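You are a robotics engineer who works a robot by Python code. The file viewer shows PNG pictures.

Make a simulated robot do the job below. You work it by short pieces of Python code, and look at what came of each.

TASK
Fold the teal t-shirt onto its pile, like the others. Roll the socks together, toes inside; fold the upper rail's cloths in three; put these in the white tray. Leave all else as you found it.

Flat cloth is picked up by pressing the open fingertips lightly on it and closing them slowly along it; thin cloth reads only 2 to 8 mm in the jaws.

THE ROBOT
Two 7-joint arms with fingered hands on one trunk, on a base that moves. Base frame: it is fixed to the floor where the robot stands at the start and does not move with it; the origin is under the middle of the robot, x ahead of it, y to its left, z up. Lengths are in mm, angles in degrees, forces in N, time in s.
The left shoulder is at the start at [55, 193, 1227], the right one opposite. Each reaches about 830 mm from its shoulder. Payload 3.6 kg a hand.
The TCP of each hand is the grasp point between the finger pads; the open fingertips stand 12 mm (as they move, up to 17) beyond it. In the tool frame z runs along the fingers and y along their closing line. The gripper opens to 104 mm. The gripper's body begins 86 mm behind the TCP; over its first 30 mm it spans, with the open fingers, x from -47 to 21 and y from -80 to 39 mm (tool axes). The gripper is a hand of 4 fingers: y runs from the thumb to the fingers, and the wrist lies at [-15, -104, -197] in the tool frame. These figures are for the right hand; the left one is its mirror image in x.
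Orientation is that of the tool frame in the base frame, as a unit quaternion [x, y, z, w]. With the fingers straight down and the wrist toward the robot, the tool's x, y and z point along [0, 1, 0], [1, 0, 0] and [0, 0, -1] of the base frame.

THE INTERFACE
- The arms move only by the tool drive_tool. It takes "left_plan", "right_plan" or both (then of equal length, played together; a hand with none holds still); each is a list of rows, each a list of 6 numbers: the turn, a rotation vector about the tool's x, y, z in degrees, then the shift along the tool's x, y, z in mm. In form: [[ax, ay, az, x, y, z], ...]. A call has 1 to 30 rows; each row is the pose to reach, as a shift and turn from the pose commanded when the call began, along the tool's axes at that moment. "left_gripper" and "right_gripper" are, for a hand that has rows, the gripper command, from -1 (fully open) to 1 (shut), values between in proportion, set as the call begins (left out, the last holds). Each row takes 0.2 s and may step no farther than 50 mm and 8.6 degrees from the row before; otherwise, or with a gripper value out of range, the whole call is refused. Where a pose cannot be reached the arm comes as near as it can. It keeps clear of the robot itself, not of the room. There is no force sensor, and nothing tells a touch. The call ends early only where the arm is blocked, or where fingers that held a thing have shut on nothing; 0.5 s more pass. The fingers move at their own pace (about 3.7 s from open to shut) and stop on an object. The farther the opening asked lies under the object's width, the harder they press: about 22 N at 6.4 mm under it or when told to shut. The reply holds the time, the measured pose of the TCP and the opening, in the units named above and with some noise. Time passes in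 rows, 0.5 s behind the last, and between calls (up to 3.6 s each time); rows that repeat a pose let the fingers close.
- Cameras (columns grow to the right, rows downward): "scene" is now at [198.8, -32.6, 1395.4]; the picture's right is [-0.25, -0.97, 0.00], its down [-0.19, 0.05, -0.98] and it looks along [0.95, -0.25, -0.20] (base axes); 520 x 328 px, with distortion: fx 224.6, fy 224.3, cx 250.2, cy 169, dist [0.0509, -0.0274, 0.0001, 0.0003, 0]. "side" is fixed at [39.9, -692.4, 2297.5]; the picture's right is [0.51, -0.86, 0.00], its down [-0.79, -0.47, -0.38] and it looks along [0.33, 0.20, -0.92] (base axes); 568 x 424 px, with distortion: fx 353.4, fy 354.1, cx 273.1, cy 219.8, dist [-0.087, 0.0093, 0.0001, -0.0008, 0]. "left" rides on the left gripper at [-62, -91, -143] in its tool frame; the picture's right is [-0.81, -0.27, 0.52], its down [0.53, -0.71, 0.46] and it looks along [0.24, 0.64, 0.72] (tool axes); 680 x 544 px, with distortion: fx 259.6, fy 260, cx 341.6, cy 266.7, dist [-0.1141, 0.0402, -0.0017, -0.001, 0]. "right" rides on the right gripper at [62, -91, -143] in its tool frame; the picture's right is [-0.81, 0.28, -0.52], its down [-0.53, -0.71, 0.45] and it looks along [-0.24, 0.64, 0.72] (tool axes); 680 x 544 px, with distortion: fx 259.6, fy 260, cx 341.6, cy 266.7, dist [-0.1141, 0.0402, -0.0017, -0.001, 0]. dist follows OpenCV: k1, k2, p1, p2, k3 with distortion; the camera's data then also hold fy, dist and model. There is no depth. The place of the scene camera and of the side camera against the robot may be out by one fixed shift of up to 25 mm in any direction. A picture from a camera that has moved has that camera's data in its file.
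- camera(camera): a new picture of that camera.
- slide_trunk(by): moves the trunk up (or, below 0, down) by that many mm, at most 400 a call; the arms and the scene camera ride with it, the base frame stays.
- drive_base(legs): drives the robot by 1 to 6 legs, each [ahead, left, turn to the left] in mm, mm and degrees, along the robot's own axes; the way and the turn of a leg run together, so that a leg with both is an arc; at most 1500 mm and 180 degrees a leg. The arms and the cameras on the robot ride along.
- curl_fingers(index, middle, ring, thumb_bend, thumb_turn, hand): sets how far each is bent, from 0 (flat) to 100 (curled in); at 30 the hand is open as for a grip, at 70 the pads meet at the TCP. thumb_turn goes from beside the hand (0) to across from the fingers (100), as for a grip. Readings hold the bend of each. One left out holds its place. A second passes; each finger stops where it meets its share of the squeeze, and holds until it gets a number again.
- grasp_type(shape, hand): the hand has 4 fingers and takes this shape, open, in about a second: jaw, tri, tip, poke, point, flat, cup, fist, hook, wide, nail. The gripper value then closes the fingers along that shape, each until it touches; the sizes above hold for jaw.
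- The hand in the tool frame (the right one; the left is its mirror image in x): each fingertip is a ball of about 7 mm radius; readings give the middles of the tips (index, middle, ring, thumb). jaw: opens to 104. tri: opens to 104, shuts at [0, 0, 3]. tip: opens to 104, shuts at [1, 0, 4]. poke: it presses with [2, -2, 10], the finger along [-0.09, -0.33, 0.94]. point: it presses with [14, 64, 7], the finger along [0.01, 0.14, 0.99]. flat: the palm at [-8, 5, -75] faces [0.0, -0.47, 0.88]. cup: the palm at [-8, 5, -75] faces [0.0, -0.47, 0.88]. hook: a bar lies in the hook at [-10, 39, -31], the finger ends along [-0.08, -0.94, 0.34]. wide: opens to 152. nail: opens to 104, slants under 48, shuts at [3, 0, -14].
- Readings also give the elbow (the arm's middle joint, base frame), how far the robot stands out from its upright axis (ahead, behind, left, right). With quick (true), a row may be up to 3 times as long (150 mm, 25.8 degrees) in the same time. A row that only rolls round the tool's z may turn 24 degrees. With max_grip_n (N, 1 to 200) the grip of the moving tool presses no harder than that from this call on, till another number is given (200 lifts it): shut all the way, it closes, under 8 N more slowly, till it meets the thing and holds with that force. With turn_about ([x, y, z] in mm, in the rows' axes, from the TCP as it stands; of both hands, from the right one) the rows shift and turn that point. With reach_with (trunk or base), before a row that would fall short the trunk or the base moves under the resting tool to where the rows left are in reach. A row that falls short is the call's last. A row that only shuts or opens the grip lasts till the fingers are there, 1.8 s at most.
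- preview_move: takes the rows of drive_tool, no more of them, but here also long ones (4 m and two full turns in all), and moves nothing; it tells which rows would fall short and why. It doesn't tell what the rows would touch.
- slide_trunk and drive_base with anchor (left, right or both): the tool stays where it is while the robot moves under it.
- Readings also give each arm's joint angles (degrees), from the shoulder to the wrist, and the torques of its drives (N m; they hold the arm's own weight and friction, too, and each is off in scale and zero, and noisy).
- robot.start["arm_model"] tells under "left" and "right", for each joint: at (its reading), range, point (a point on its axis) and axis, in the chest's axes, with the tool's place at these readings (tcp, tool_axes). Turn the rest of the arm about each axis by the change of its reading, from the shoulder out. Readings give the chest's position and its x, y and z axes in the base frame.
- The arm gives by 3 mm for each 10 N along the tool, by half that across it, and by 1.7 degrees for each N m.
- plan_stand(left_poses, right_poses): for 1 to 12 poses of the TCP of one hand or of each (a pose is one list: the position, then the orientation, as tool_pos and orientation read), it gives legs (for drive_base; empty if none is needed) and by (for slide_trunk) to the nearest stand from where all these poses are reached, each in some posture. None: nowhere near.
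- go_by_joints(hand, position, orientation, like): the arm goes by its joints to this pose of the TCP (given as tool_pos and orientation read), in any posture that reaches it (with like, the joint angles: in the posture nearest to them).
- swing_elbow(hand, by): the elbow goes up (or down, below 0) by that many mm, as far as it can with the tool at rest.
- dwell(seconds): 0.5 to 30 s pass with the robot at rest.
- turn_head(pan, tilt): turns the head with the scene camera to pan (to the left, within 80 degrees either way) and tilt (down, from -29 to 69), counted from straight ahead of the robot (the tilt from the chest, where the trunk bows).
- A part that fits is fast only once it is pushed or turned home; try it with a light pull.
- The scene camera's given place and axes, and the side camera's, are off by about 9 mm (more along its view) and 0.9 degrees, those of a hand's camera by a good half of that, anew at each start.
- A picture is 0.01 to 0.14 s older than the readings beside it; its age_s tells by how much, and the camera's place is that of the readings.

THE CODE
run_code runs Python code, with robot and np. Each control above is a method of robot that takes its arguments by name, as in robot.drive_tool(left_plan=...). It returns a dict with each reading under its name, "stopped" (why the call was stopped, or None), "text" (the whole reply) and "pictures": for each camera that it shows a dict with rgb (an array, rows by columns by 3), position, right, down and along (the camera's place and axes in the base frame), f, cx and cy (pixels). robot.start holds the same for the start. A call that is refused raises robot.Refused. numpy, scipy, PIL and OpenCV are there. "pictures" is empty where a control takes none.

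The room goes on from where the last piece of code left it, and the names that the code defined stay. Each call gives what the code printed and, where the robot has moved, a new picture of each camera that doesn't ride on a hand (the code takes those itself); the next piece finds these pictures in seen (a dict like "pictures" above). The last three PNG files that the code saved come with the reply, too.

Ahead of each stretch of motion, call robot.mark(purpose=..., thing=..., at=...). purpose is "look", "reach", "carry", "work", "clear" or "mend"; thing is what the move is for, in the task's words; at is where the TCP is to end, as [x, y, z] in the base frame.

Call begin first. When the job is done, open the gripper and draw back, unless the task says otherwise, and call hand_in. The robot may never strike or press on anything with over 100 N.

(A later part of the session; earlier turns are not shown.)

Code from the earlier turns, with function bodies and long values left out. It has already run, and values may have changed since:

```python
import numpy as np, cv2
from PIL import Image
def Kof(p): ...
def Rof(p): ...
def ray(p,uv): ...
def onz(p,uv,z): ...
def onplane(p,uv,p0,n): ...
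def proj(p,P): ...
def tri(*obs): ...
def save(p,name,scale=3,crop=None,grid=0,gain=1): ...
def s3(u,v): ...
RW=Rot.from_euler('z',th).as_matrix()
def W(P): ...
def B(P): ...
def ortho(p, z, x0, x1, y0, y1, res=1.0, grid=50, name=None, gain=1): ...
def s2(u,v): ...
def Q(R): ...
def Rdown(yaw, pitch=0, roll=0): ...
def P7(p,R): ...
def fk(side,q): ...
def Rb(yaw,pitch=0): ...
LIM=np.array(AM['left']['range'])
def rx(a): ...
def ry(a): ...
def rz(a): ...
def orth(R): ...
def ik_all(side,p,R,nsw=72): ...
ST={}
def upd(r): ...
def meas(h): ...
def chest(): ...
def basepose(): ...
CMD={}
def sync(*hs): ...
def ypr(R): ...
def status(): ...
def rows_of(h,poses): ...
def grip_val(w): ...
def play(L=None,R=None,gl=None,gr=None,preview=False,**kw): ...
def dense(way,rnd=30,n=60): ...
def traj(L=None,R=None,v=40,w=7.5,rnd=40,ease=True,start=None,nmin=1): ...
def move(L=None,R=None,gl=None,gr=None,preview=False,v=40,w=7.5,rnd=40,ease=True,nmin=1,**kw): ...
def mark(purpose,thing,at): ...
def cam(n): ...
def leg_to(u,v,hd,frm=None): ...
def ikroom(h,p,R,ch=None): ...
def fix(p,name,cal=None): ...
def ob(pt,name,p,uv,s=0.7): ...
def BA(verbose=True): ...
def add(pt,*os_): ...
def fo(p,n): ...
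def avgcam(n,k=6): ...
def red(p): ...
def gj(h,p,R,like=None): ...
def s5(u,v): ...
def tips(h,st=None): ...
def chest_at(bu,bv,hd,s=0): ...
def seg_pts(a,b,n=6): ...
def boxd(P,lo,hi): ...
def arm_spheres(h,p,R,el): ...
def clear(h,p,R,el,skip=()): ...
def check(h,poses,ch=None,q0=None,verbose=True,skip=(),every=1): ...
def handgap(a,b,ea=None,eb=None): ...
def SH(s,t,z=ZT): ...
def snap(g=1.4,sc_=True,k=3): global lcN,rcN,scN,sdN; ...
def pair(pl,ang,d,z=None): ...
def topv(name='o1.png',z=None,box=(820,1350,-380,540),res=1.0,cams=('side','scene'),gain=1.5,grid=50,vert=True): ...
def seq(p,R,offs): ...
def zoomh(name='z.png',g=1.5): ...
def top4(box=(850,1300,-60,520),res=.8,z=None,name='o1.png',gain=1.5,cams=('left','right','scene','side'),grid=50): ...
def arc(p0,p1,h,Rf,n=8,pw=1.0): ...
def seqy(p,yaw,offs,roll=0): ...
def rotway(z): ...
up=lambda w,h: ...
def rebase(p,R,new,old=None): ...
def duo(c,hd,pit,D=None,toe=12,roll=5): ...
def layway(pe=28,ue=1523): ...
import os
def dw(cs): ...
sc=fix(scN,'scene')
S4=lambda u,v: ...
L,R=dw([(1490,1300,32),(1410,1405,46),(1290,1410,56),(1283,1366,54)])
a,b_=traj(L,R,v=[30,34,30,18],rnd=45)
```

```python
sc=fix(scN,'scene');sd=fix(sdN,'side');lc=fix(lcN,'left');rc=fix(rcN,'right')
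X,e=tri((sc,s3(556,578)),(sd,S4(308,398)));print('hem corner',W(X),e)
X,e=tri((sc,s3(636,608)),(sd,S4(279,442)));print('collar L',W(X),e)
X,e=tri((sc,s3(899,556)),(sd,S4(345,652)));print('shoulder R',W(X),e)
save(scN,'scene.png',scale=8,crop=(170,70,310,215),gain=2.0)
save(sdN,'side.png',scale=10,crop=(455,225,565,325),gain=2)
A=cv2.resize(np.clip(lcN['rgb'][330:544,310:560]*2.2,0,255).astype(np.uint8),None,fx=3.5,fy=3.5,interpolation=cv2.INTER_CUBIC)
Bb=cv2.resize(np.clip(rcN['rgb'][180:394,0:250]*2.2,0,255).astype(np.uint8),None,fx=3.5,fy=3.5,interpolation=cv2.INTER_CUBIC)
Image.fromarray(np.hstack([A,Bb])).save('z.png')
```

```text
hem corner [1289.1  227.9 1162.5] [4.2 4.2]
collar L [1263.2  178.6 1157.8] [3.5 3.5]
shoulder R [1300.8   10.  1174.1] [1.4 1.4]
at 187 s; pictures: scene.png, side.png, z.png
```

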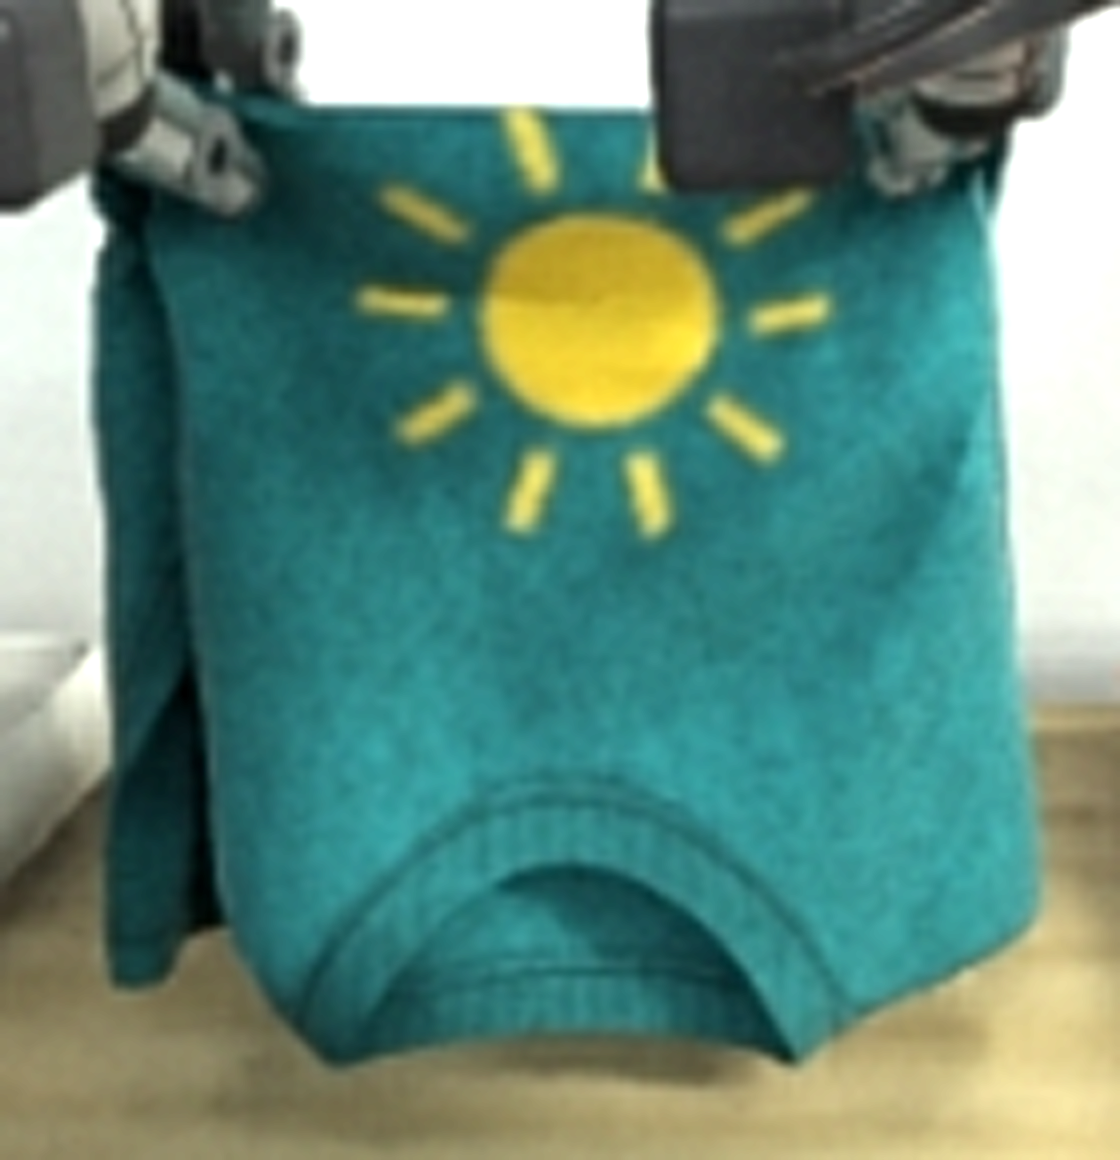

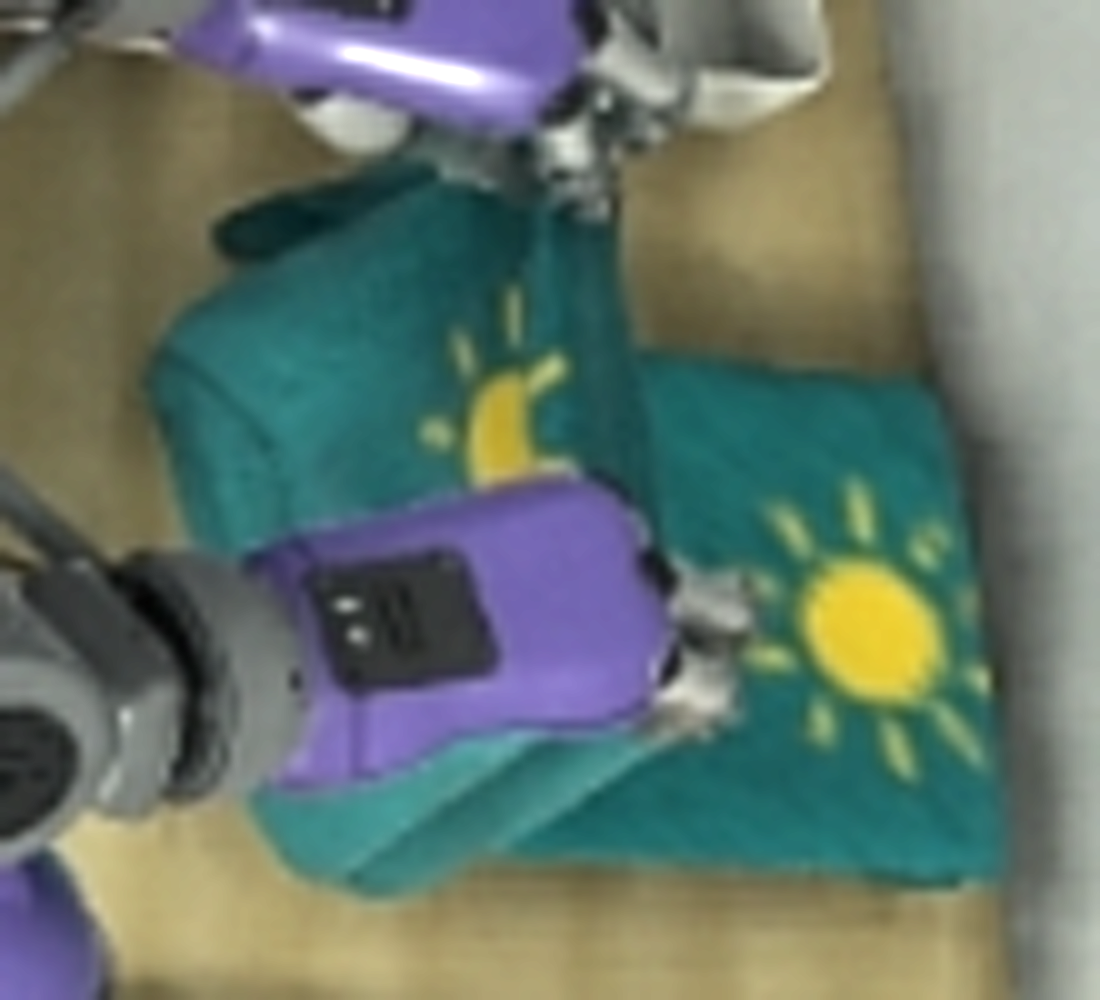

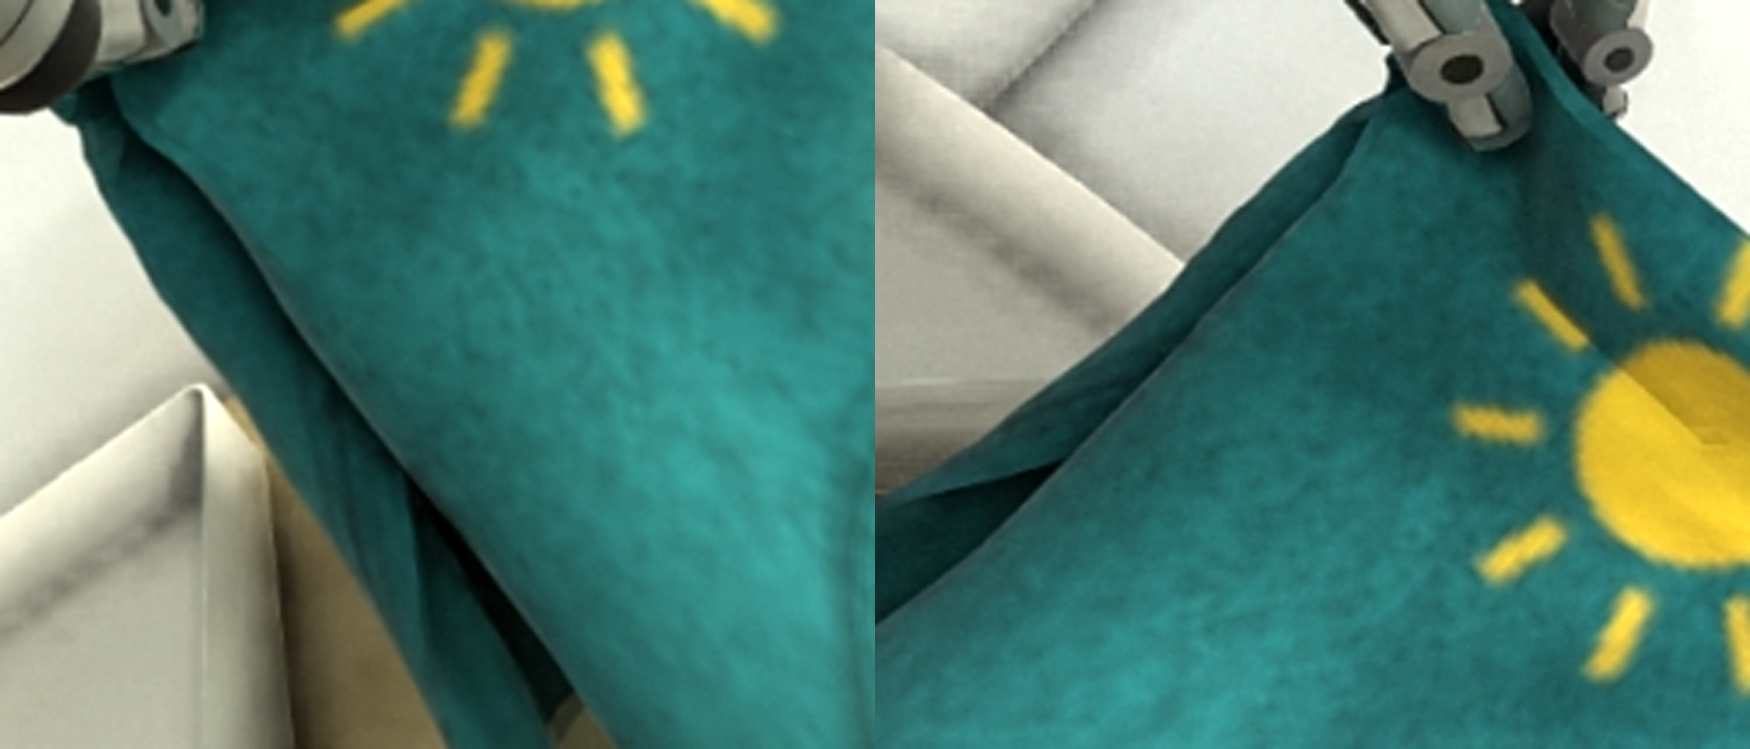

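```python
p0=robot.start['pictures']
import inspect
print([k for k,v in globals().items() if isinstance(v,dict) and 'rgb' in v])
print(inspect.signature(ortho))
print([f for f in os.listdir('.')])
```

```text
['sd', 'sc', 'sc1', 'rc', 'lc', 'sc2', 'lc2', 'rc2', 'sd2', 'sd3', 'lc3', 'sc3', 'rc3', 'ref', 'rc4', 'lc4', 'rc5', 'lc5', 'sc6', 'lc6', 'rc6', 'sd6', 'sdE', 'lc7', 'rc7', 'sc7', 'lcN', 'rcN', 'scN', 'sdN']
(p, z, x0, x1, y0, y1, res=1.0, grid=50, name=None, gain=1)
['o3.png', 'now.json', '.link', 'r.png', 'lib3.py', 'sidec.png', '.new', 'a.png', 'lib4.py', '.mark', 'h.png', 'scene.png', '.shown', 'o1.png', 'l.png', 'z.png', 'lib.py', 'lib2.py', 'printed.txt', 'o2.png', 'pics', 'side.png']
at 187 s; pictures: none, as the robot has not moved
```

```python
def orth_room(p,name,z,box,res=1.0,gain=1.5,grid=50):
    u0,u1,v0,v1=box
    Us=np.arange(u1,u0,-res);Vs=np.arange(v1,v0,-res)
    G=np.stack(np.meshgrid(Us,Vs,indexing='ij'),-1)
    P=np.c_[G.reshape(-1,2),np.full(G.shape[0]*G.shape[1],z)]@RW.T
    uv=proj(fix(p,name),P).reshape(len(Us),len(Vs),2).astype(np.float32)
    im=cv2.remap(np.ascontiguousarray(p['rgb']),uv[...,0],uv[...,1],cv2.INTER_CUBIC)
    im=np.clip(im*float(gain),0,255).astype(np.uint8)
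    if grid:
        for u in np.arange(np.ceil(u0/grid)*grid,u1,grid):
            y=int((u1-u)/res);cv2.putText(im,str(int(u)),(2,y+4),0,.4,(255,255,0),1)
            for v in np.arange(np.ceil(v0/grid)*grid,v1,grid):
                cv2.drawMarker(im,(int((v1-v)/res),y),(255,255,0),0,5,1)
        for v in np.arange(np.ceil(v0/grid)*grid,v1,grid): cv2.putText(im,str(int(v)),(int((v1-v)/res)-12,12),0,.4,(255,255,0),1)
    return im
print(np.allclose(B([100,50,3]),RW@[100,50,3]))
Image.fromarray(orth_room(p0['side'],'side',802,(830,1400,-380,560),0.7)).save('o1.png')
```

```text
True
at 187 s; pictures: o1.png
```

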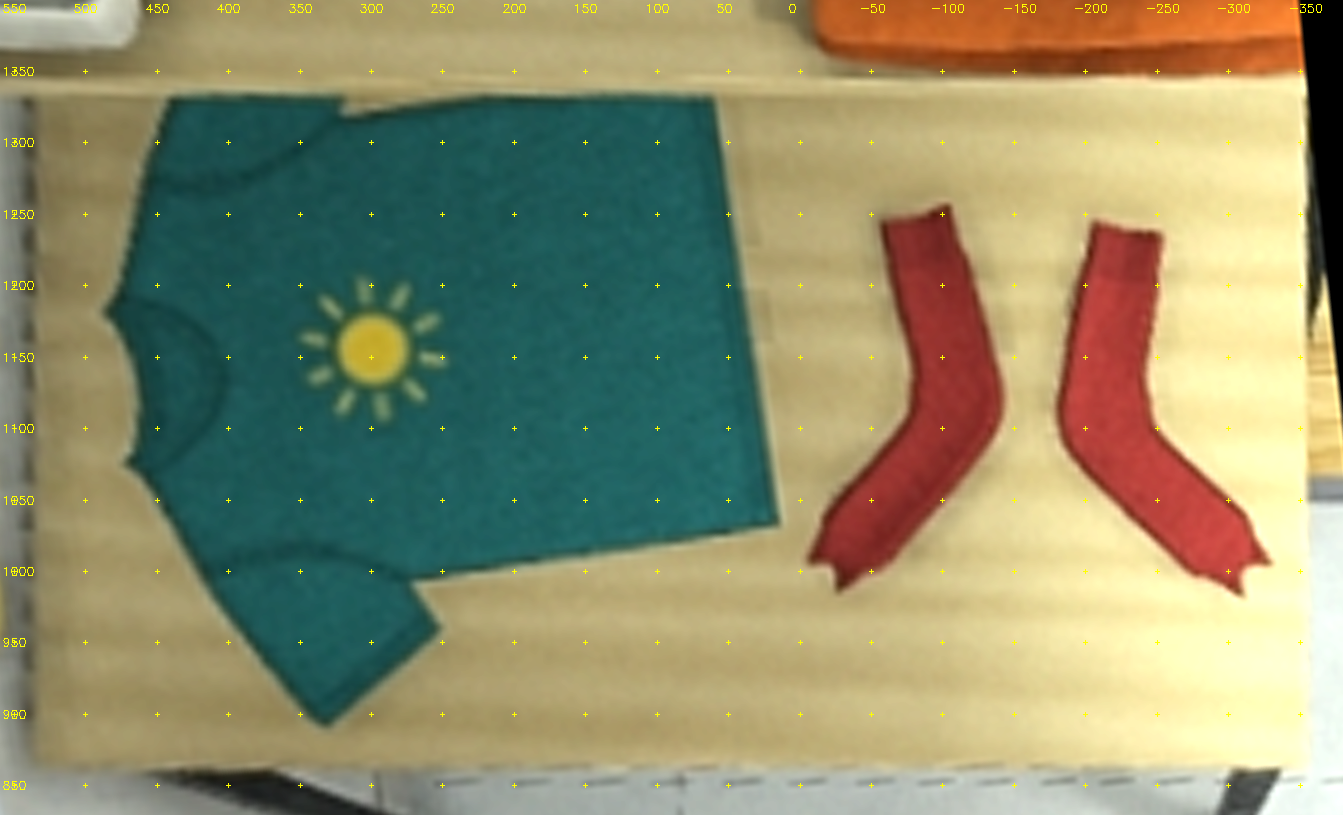

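```python
def dw(cs,v=119):
    L=[];R=[]
    for u,z,p in cs:
        l,r=duo(np.array([u,v,z],float),0,p)
        L.append(l);R.append(r)
    return L,R
cs=[(1335,1360,50)]+[(1325+r*np.cos(np.radians(t)),1172+r*np.sin(np.radians(t)),p) for t,r,p in[(72,187,45),(57,188,39),(42,192,33),(27,199,29)]]+[(1527,1210,26.5)]
L,R=dw(cs,122)
a,b_=traj(L,R,v=15,rnd=30)
print(len(a),check('left',a,verbose=False)[0],check('right',b_,verbose=False)[0])
mark('carry','teal t-shirt',[1527,122,1210])
play(a,b_)
status()
snap()
save(scN,'scene.png',scale=10,crop=(180,120,310,200),gain=1.8)
save(sdN,'side.png',scale=8,crop=(460,225,568,325),gain=1.8)
```

```text
22 [np.float64(21.675034994005387), np.float64(10.389719427803016)] [np.float64(21.342893237031205), np.float64(17.535059544082287)]
t 191.6 stopped: None base [729.6  70.7  -0.2] chest [ 766.9   71.5 1235. ] pitch 22.4 trunk [-456.0, 80.0] out [830.0, 260.0, 280.0, 260.0]
  left [1527.6  188.5 1209.8] [-13.8  25.8   1. ] w 0.0 elbow [1098.4  288.5 1217. ] q [105.8, 6.8, -25.6, 41.8, 30.2, -57.6, -0.4] cmd-meas [-0.6 -0.   0.2]
  right [1527.2   55.3 1210.3] [13.4 25.9 -1.1] w 0.0 elbow [1096.7  -91.3 1252. ] q [113.3, -1.7, -45.2, 30.8, 35.7, -50.4, 13.7] cmd-meas [-0.2  0.2 -0.3]
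at 192 s; pictures: scene, side, h.png, scene.png, side.png
```

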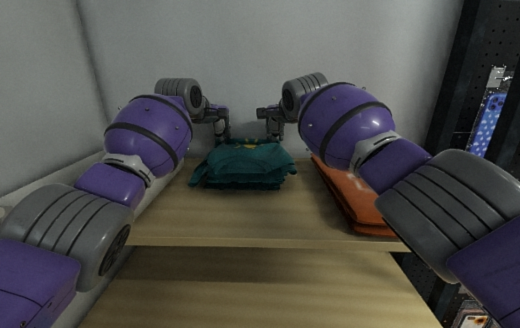

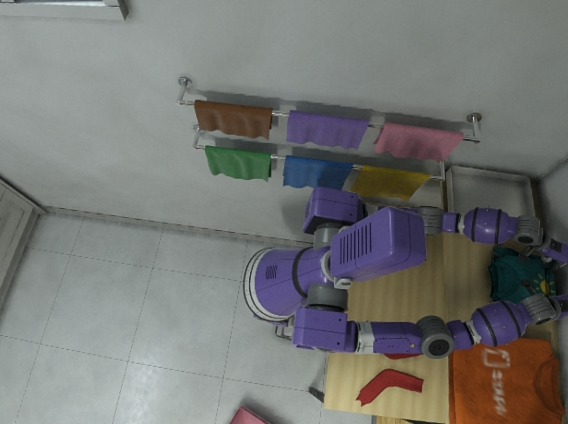

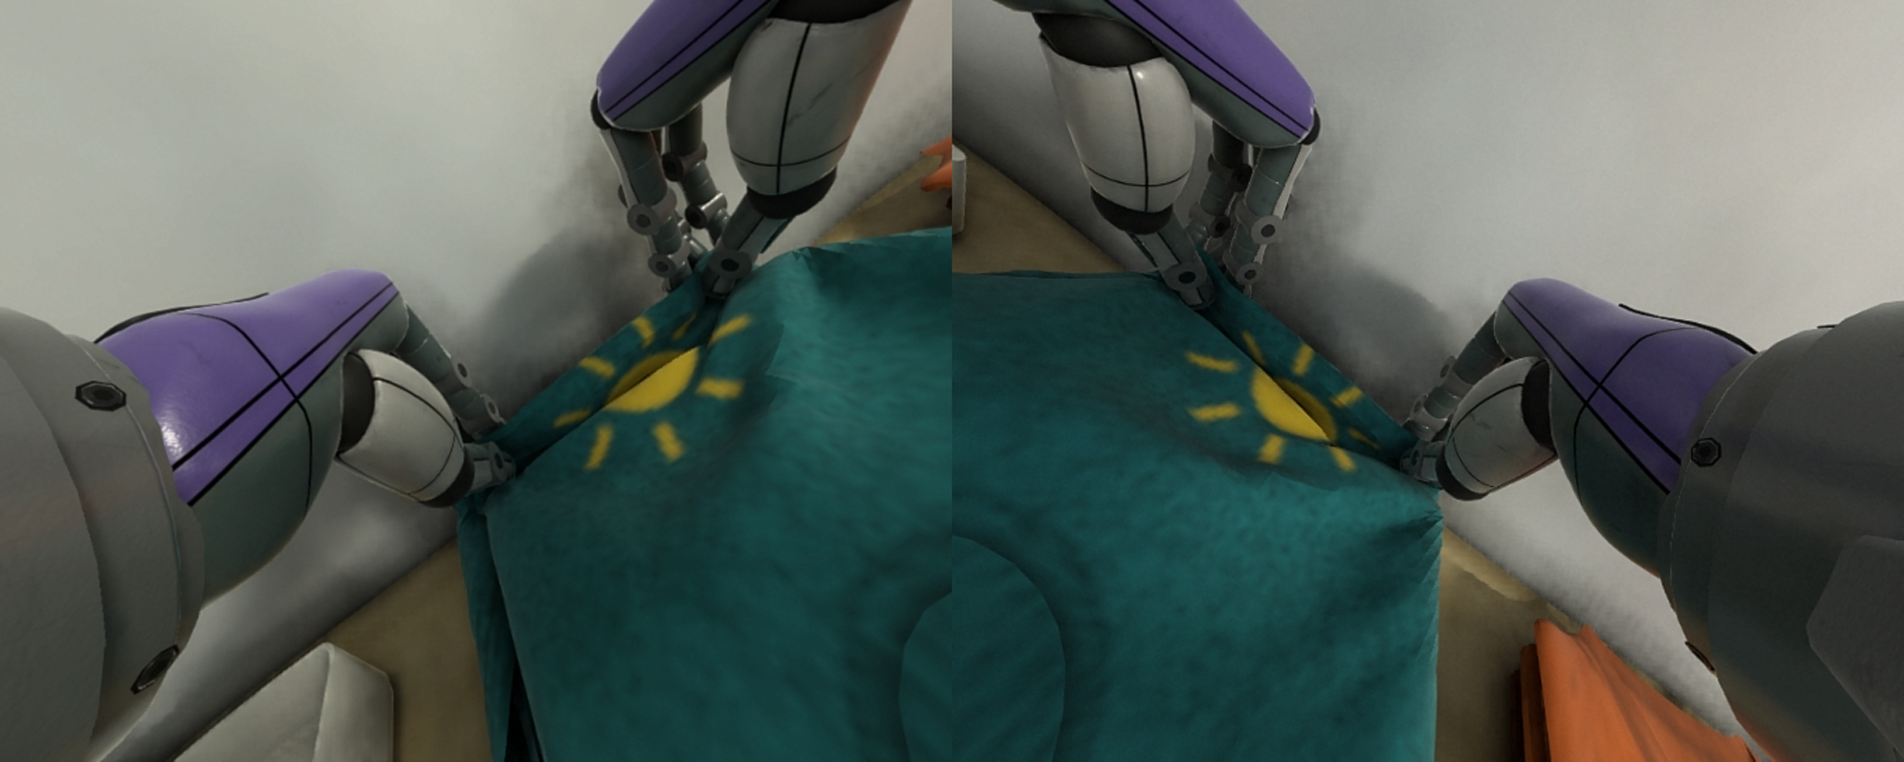

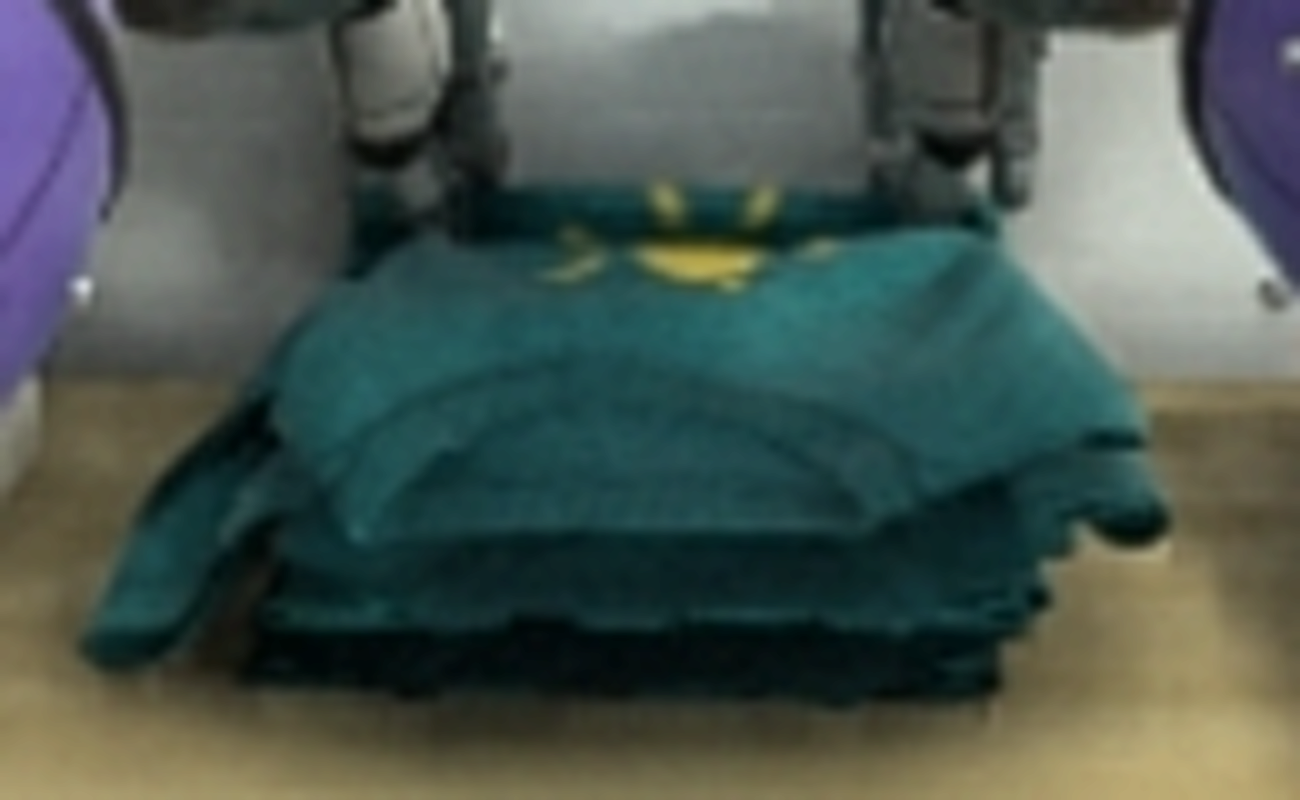

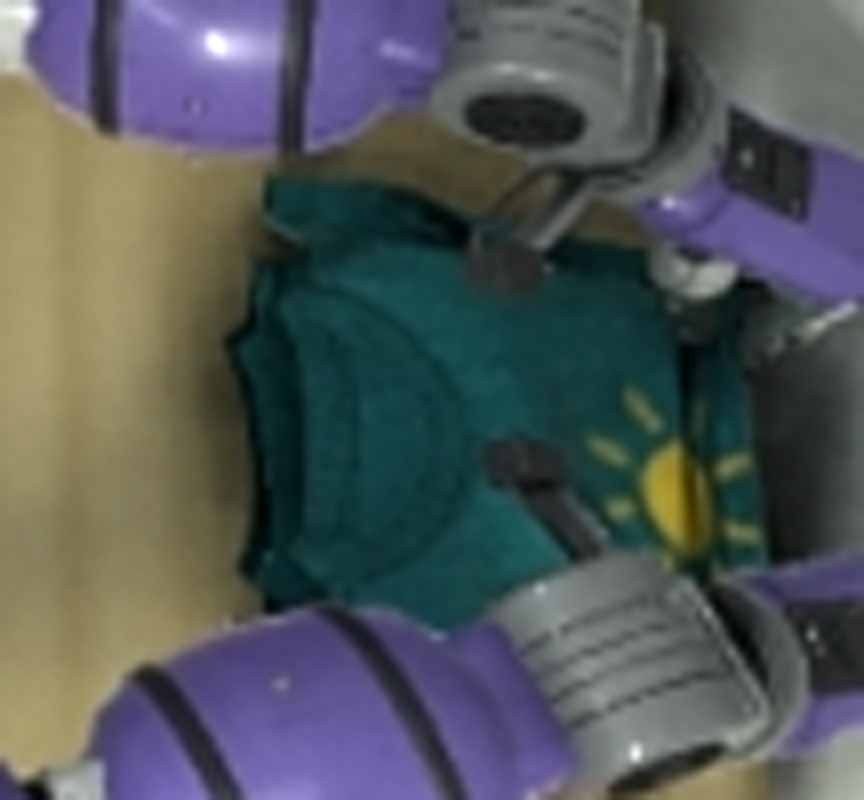

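```python
sc=fix(scN,'scene');sd=fix(sdN,'side')
Z10=lambda u,v:(180+(u+.5)/10-.5,120+(v+.5)/10-.5)
S8=lambda u,v:(460+(u+.5)/8-.5,225+(v+.5)/8-.5)
for nm,p,q in[('lapel tip',(85,650),(268,180)),('lapel tip2',(150,665),(266,220)),('collarL',(355,540),(283,295)),('collarR',(870,528),(293,555)),('hem root',(265,515),(303,250))]:
    X,e=tri((sc,Z10(*p)),(sd,S8(*q)));print(nm,W(X),e)
pl,Rl=CMD['left'];pr,Rr=CMD['right']
L=[(pl+[-2,0,30],Rl),(pl+[-25,8,62],Rl),(np.array([1375,232,1262.]),Rdown(-10,25,0))]
R=[(pr+[-2,0,30],Rr),(pr+[-25,-8,62],Rr),(np.array([1340,-110,1310.]),Rdown(5,35,0))]
a,b_=traj(L,R,v=[12,25,40],rnd=25)
print(len(a),check('left',a,every=2)[0],check('right',b_,every=2)[0])
```

```text
lapel tip [1361.1  249.1 1143.3] [1.8 1.8]
lapel tip2 [1361.   233.3 1139.4] [3.1 3.1]
collarL [1340.5  181.8 1180.2] [0.5 0.5]
collarR [1332.5   71.9 1186.3] [2. 2.]
hem root [1350.3  202.7 1181.6] [0.9 0.9]
l 0 [1527.  188. 1216.] [-13.  26.   1.] d 581 q [106.   7. -26.  42.  31. -58.   0.] el [1098.  289. 1221.] m 30 clr 18 wallB 4
l 2 [1523.  189. 1239.] [-13.  26.   1.] d 583 q [109.   7. -26.  41.  31. -60.   0.] el [1098.  288. 1236.] m 30 clr 22 wallB 4
l 4 [1493.  199. 1269.] [-13.  26.   1.] d 562 q [108.  11. -27.  53.  32. -69.   4.] el [1096.  309. 1228.] m 34 clr 52 wallB 4
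l 6 [1451.  211. 1268.] [-12.  26.   1.] d 522 q [101.  16. -25.  71.  31. -78.  10.] el [1089.  337. 1196.] m 37 clr 43 tray 6
l 8 [1407.  223. 1265.] [-11.  25.   0.] d 481 q [ 97.  20. -24.  85.  32. -86.  15.] el [1079.  361. 1172.] m 29 clr 27 low 5
l 10 [1375.  232. 1262.] [-10.  25.   0.] d 450 q [ 94.  23. -22.  95.  33. -91.  18.] el [1070.  377. 1159.] m 24 clr 11 low 5
r 0 [1527.   56. 1216.] [13. 26. -1.] d 595 q [114.  -2. -44.  30.  35. -51.  13.] el [1096.  -90. 1256.] m 21 clr 18 wallB 4
r 2 [1523.   55. 1239.] [13. 26. -1.] d 596 q [117.  -3. -43.  28.  36. -52.  12.] el [1093.  -87. 1271.] m 20 clr 22 wallB 4
r 4 [1492.   37. 1274.] [13. 26. -1.] d 571 q [115.   6. -46.  48.  37. -63.  19.] el [1097. -132. 1259.] m 29 clr 53 wallB 4
r 6 [1437.  -16. 1287.] [10. 30. -1.] d 506 q [106.  18. -40.  77.  32. -76.  26.] el [1088. -199. 1214.] m 39 clr 59 orange 5
r 8 [1381.  -70. 1300.] [ 7. 33. -0.] d 445 q [103.  31. -39.  96.  36. -82.  33.] el [1062. -265. 1204.] m 33 clr 76 orange 7
r 10 [1340. -110. 1310.] [ 5. 35.  0.] d 404 q [102.  41. -38. 107.  40. -84.  38.] el [1033. -311. 1204.] m 31 clr 100 orange 7
11 [np.float64(23.84532658810444), np.float64(11.264427892601134)] [np.float64(20.140112762474956), np.float64(17.925018136899098)]
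at 192 s; pictures: none, as the robot has not moved
```

```python
def Rzy(z,y):
    z=np.array(z,float);z/=np.linalg.norm(z);y=np.array(list(y)+[0]*(3-len(y)),float);y=y-z*(y@z);y/=np.linalg.norm(y)
    return np.c_[np.cross(y,z),y,z]
def best(h,p,R,n=4,ch=None,skip=()):
    sol,d=ikroom(h,p,R,ch)
    if not len(sol): print(h,'NO IK',d);return
    cl=[clear(h,p,R,s[7:10],skip) for s in sol];sc_=np.array([min(c[0],s[10]*2) for c,s in zip(cl,sol)])
    print(h,np.array(p),'d',round(d),'wrist',(np.array(p)+R@[15 if h=='left' else -15,-104,-197]).round())
    for j in np.argsort(-sc_)[:n]: print('   q',sol[j,:7].round(),'el',sol[j,7:10].round(),'m',round(sol[j,10]),'clr',round(cl[j][0]),cl[j][1:])
RR=Rzy((.42,.08,-.9),(.35,.93,.1))
best('right',[1385,192,1203],RR,2)
best('right',[1395,135,1265],Rzy((.42,.35,-.84),(.3,.93,.1)),2)
best('left',[1300,270,1240],Rdown(-15,25,0),3)
RLp=Rzy((.3,-.3,-.9),(.5,-.87))
best('left',[1368,238,1153],RLp,3)
RLe=Rzy((.35,-.62,-.7),(.45,-.87))
best('left',[1362,150,1197],RLe,3)
print(handgap((np.array([1300,270,1240.]),Rdown(-15,25,0)),(np.array([1385,192,1203.]),RR)))
print(handgap((np.array([1362,150,1197.]),RLe),(np.array([1395,135,1265.]),Rzy((.42,.35,-.84),(.3,.93,.1)))))
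print(LIM)
```

```text
right [1385  192 1203] d 552 wrist [1284.   74. 1363.]
   q [128.   7. -90.  58. 101. -45. -25.] el [1087. -132. 1311.] m 30 clr 93 ('orange', 7)
   q [126.   7. -86.  58.  96. -48. -24.] el [1090. -132. 1301.] m 30 clr 88 ('orange', 7)
right [1395  135 1265] d 556 wrist [1309.  -30. 1388.]
   q [129.  18. -88.  57. -51.  43. 129.] el [1079. -189. 1314.] m 41 clr 105 ('orange', 7)
   q [126.  18. -83.  57. 123. -45. -49.] el [1081. -188. 1304.] m 41 clr 99 ('orange', 7)
left [1300  270 1240] d 382 wrist [1132.  330. 1375.]
   q [  81.   17.    0.  113.   32. -107.    4.] el [1055.  355. 1096.] m 8 clr 33 ('low', 5)
   q [  81.   21.   -3.  113.   35. -104.    8.] el [1050.  374. 1100.] m 11 clr 14 ('low', 5)
   q [  81.   13.    3.  113.   28. -109.   -0.] el [1060.  335. 1094.] m 6 clr 49 ('low', 7)
left [1368  238 1153] d 513 wrist [1279.  390. 1291.]
   q [ 143.  -13.  132.   75.  -70.  -89. -120.] el [1061.  217. 1370.] m 10 clr 19 ('tray', 3)
   q [ 146.  -11.  136.   75.  -74.  -86. -121.] el [1057.  226. 1379.] m 11 clr 19 ('tray', 3)
   q [143. -13. 132.  75. 110.  89.  60.] el [1061.  217. 1370.] m 10 clr 19 ('tray', 3)
left [1362  150 1197] d 497 wrist [1275.  345. 1262.]
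   q [ 145.  -17.  139.   80.  -54.  -97. -120.] el [1055.  193. 1371.] m 6 clr 25 ('tray', 0)
   q [145. -17. 139.  80. 126.  97.  60.] el [1055.  193. 1371.] m 6 clr 25 ('tray', 0)
   q [143. -19. 134.  80. 130. 100.  62.] el [1057.  183. 1361.] m 4 clr 25 ('tray', 0)
47.6316954392903
20.679443616156036
[[ -66.  170.]
 [ -23.  147.]
 [-147.  147.]
 [   2.  144.]
 [-164.  164.]
 [-115.  115.]
 [-172.  172.]]
at 192 s; pictures: none, as the robot has not moved
```

```python
def score(h,p,R,ch=None,skip=(),zmax=1290,qref=None):
    sol,d=ikroom(h,p,R,ch)
    if not len(sol): return -99,None
    sol=sol[(sol[:,9]<zmax)]
    if qref is not None: sol=sol[np.abs(sol[:,:7]-qref).max(1)<100]
    if not len(sol): return -99,None
    s=np.array([min(clear(h,p,R,x[7:10],skip)[0],x[10]*2) for x in sol]);j=s.argmax()
    return s[j],sol[j]
q0=np.array(ST['left_joint angles'])
for yaw in(0,-20,-35,-50):
    for fw in(20,35,50):
        row=[]
        for ln in(0,15,30,45):
            z=np.array([np.tan(np.radians(fw)),-np.tan(np.radians(ln)),-1.]);R=Rzy(z,(np.cos(np.radians(yaw)),np.sin(np.radians(yaw))))
            row.append((round(score('left',np.array([1366,238,1153.]),R,qref=q0)[0]),round(score('left',np.array([1360,150,1197.]),R,qref=q0)[0])))
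        print(yaw,fw,row)
```

```text
0 20 [(20, 33), (10, 31), (-7, 24), (-25, 14)]
0 35 [(23, 37), (7, 37), (-9, 33), (-26, 24)]
0 50 [(5, 38), (-7, 39), (-21, 37), (-34, 32)]
-20 20 [(12, 31), (1, 26), (-9, 19), (-21, 5)]
-20 35 [(17, 33), (4, 31), (-10, 22), (-23, 13)]
-20 50 [(-15, 33), (-29, 30), (-40, 28), (-42, 14)]
-35 20 [(8, 27), (0, 24), (-18, 9), (-31, -8)]
-35 35 [(6, 27), (-1, 23), (-14, 11), (-35, -1)]
-35 50 [(-4, 28), (-18, 19), (-41, 5), (-51, -20)]
-50 20 [(9, 23), (3, 18), (-9, 6), (-29, -23)]
-50 35 [(1, 25), (-14, 16), (-18, 1), (-42, -12)]
-50 50 [(-13, 27), (-22, 14), (-25, 2), (-52, -16)]
at 192 s; pictures: none, as the robot has not moved
```

```python
pl,Rl=CMD['left'];pr,Rr=CMD['right']
L=[(pl+[-2,0,30],Rl),(pl+[-25,8,60],Rl),(np.array([1385,240,1262.]),Rdown(2,30,0))]
R=[(pr+[-2,0,30],Rr),(pr+[-25,-4,60],Rr),(np.array([1395,70,1275.]),Rzy((.42,.15,-.9),(.7,.7,.1)))]
a,b_=traj(L,R,v=[12,25,35],rnd=25)
a=[(pl+[-1,0,1],Rl),(pl+[-1,0,2],Rl),(pl+[-1,0,3],Rl)]+a;b_=[(pr+[-1,0,1],Rr),(pr+[-1,0,2],Rr),(pr+[-1,0,3],Rr)]+b_
wl,el=check('left',a,verbose=False);wr_,er=check('right',b_,verbose=False)
print(len(a),wl,wr_,el[-1],er[-1],min(handgap(x,y,e1,e2) for x,y,e1,e2 in zip(a,b_,el,er)))
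if wl[1]>12 and wr_[1]>12:
    mark('clear','teal t-shirt',[1385,240,1262])
    play(a,b_,gl=grip_val(24),gr=grip_val(24))
    status();snap()
    save(scN,'scene.png',scale=8,crop=(170,100,320,210),gain=1.8)
    save(sdN,'side.png',scale=8,crop=(460,225,568,325),gain=1.8)
```

```text
13 [np.float64(22.43264320098369), np.float64(17.9052972102254)] [np.float64(20.149480041655863), np.float64(17.9052972102254)] [1073.1  353.  1139.9] [1088.9 -197.  1238.1] 30.393009125777212
t 194.7 stopped: None base [729.7  70.7  -0.2] chest [ 767.2   71.5 1235.2] pitch 22.4 trunk [-456.0, 80.0] out [710.0, 260.0, 370.0, 340.0]
  left [1385.7  240.7 1261.7] [ 1.7 30.1  0.1] w 25.5 elbow [1070.7  367.3 1147. ] q [91.4, 21.6, -24.8, 98.1, 18.8, -91.1, 26.7] cmd-meas [-0.7 -0.7  0.3]
  right [1395.6   69.3 1274.2] [ 48.6  23.2 -12.5] w 23.2 elbow [1089.9 -195.8 1235. ] q [110.2, 17.5, -46.7, 73.7, 61.9, -69.1, -3.5] cmd-meas [-0.6  0.7  0.8]
at 195 s; pictures: scene, side, h.png, scene.png, side.png
```

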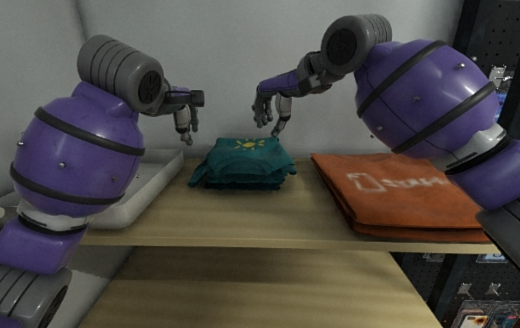

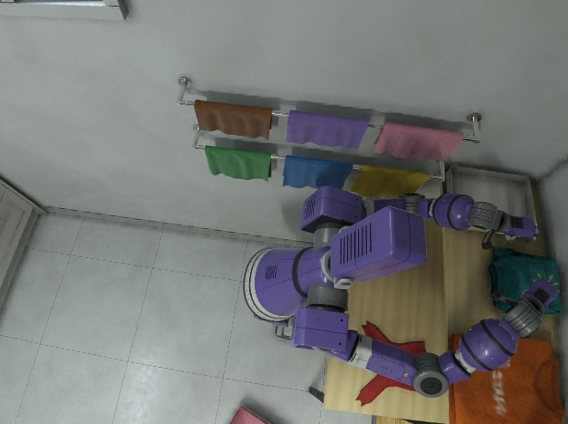

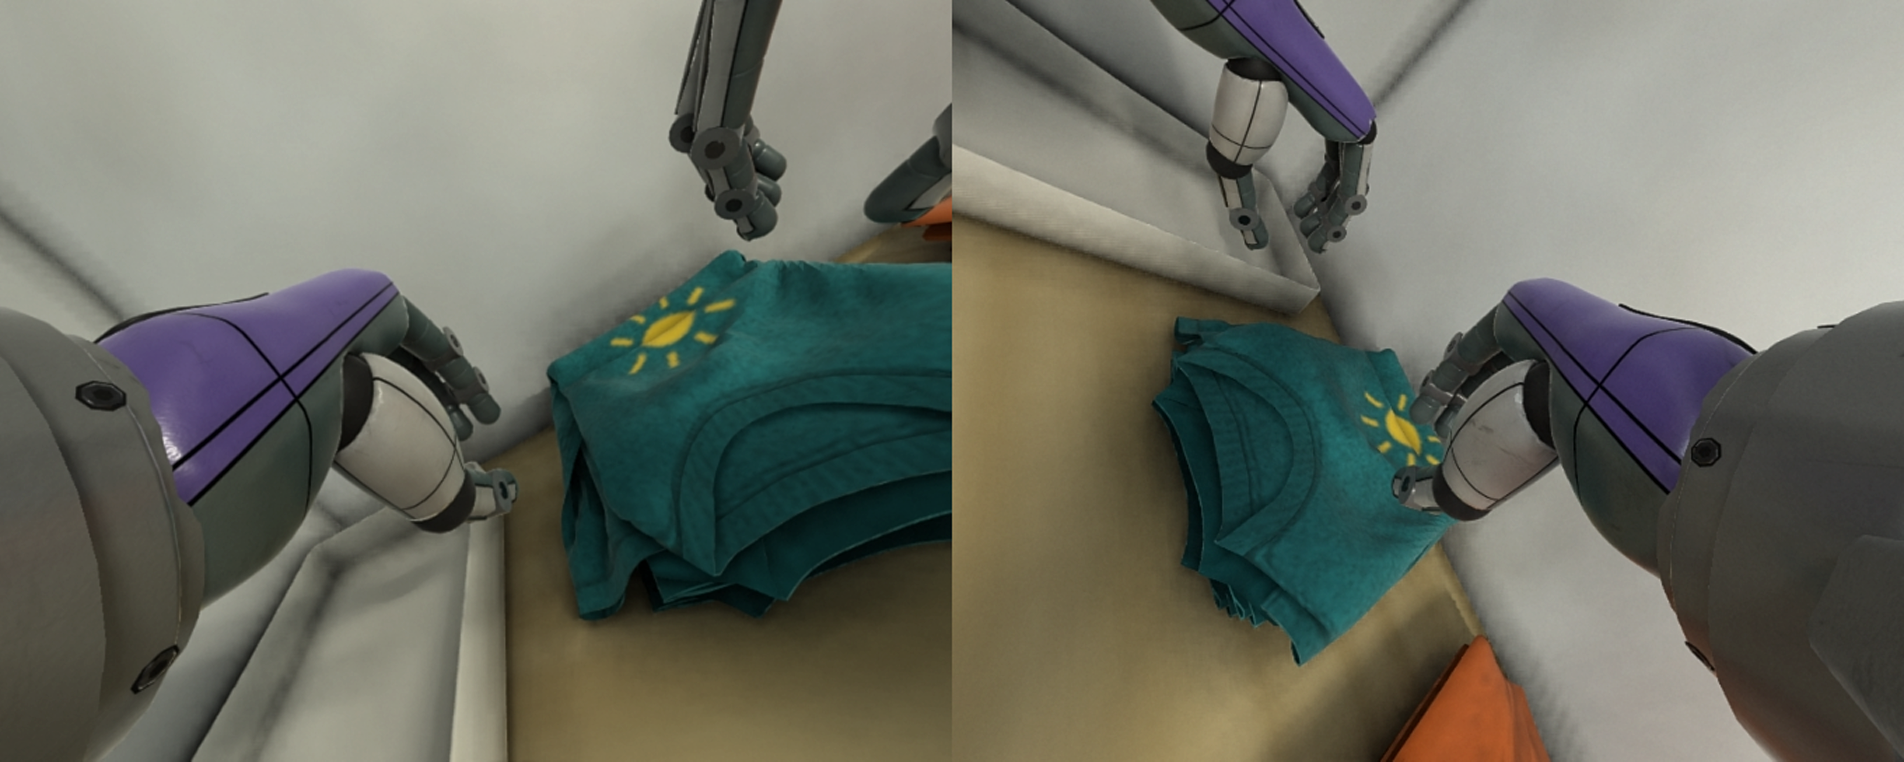

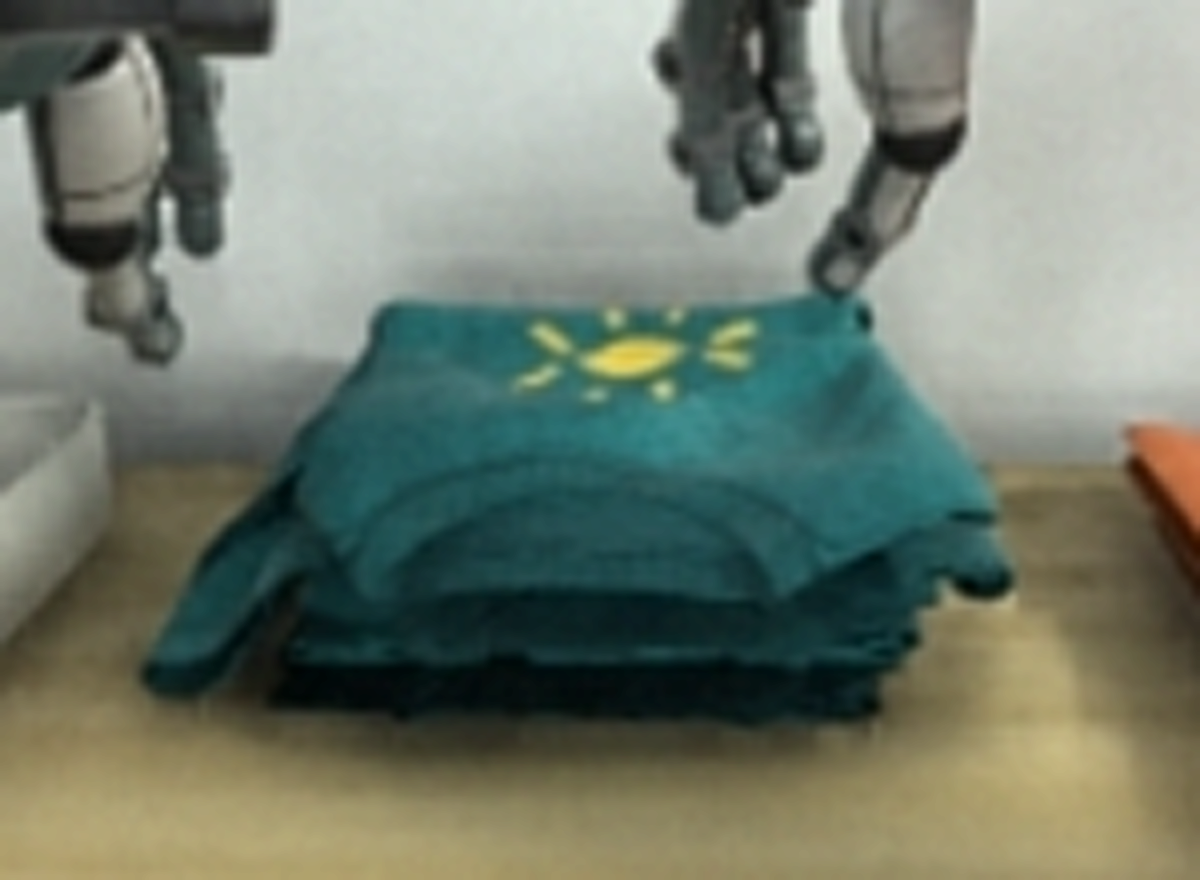

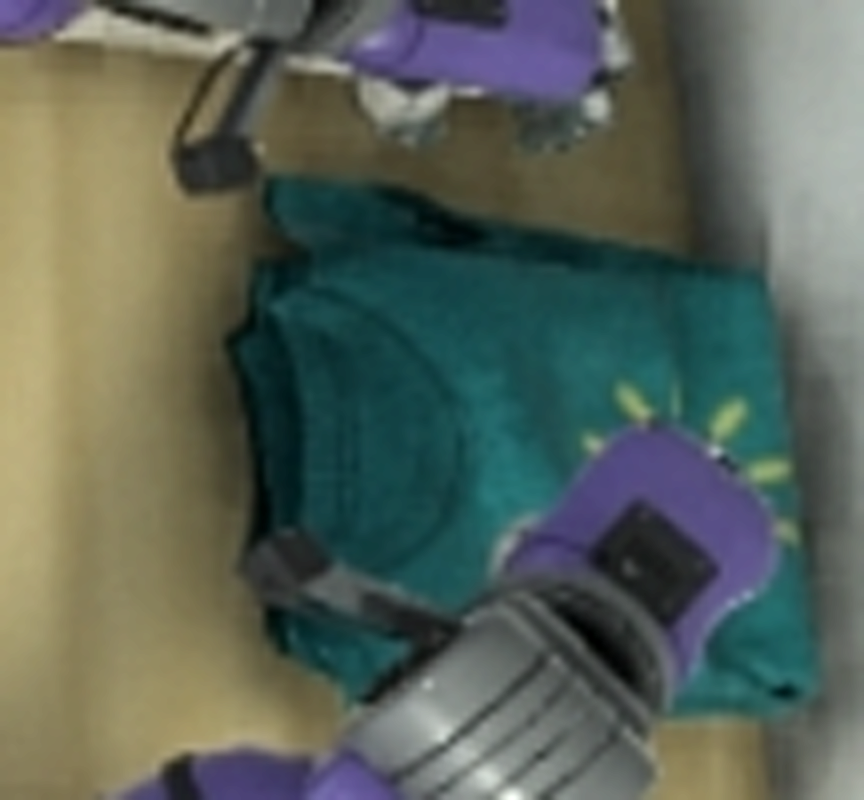

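```python
save(lcN,'l.png',scale=6,crop=(380,240,580,460),gain=2.6,grid=20)
save(rcN,'r.png',scale=6,crop=(130,200,330,340),gain=2.6,grid=20)
save(rcN,'z.png',scale=6,crop=(150,360,330,490),gain=2.6,grid=20)
```

```text
at 195 s; pictures: l.png, r.png, z.png
```

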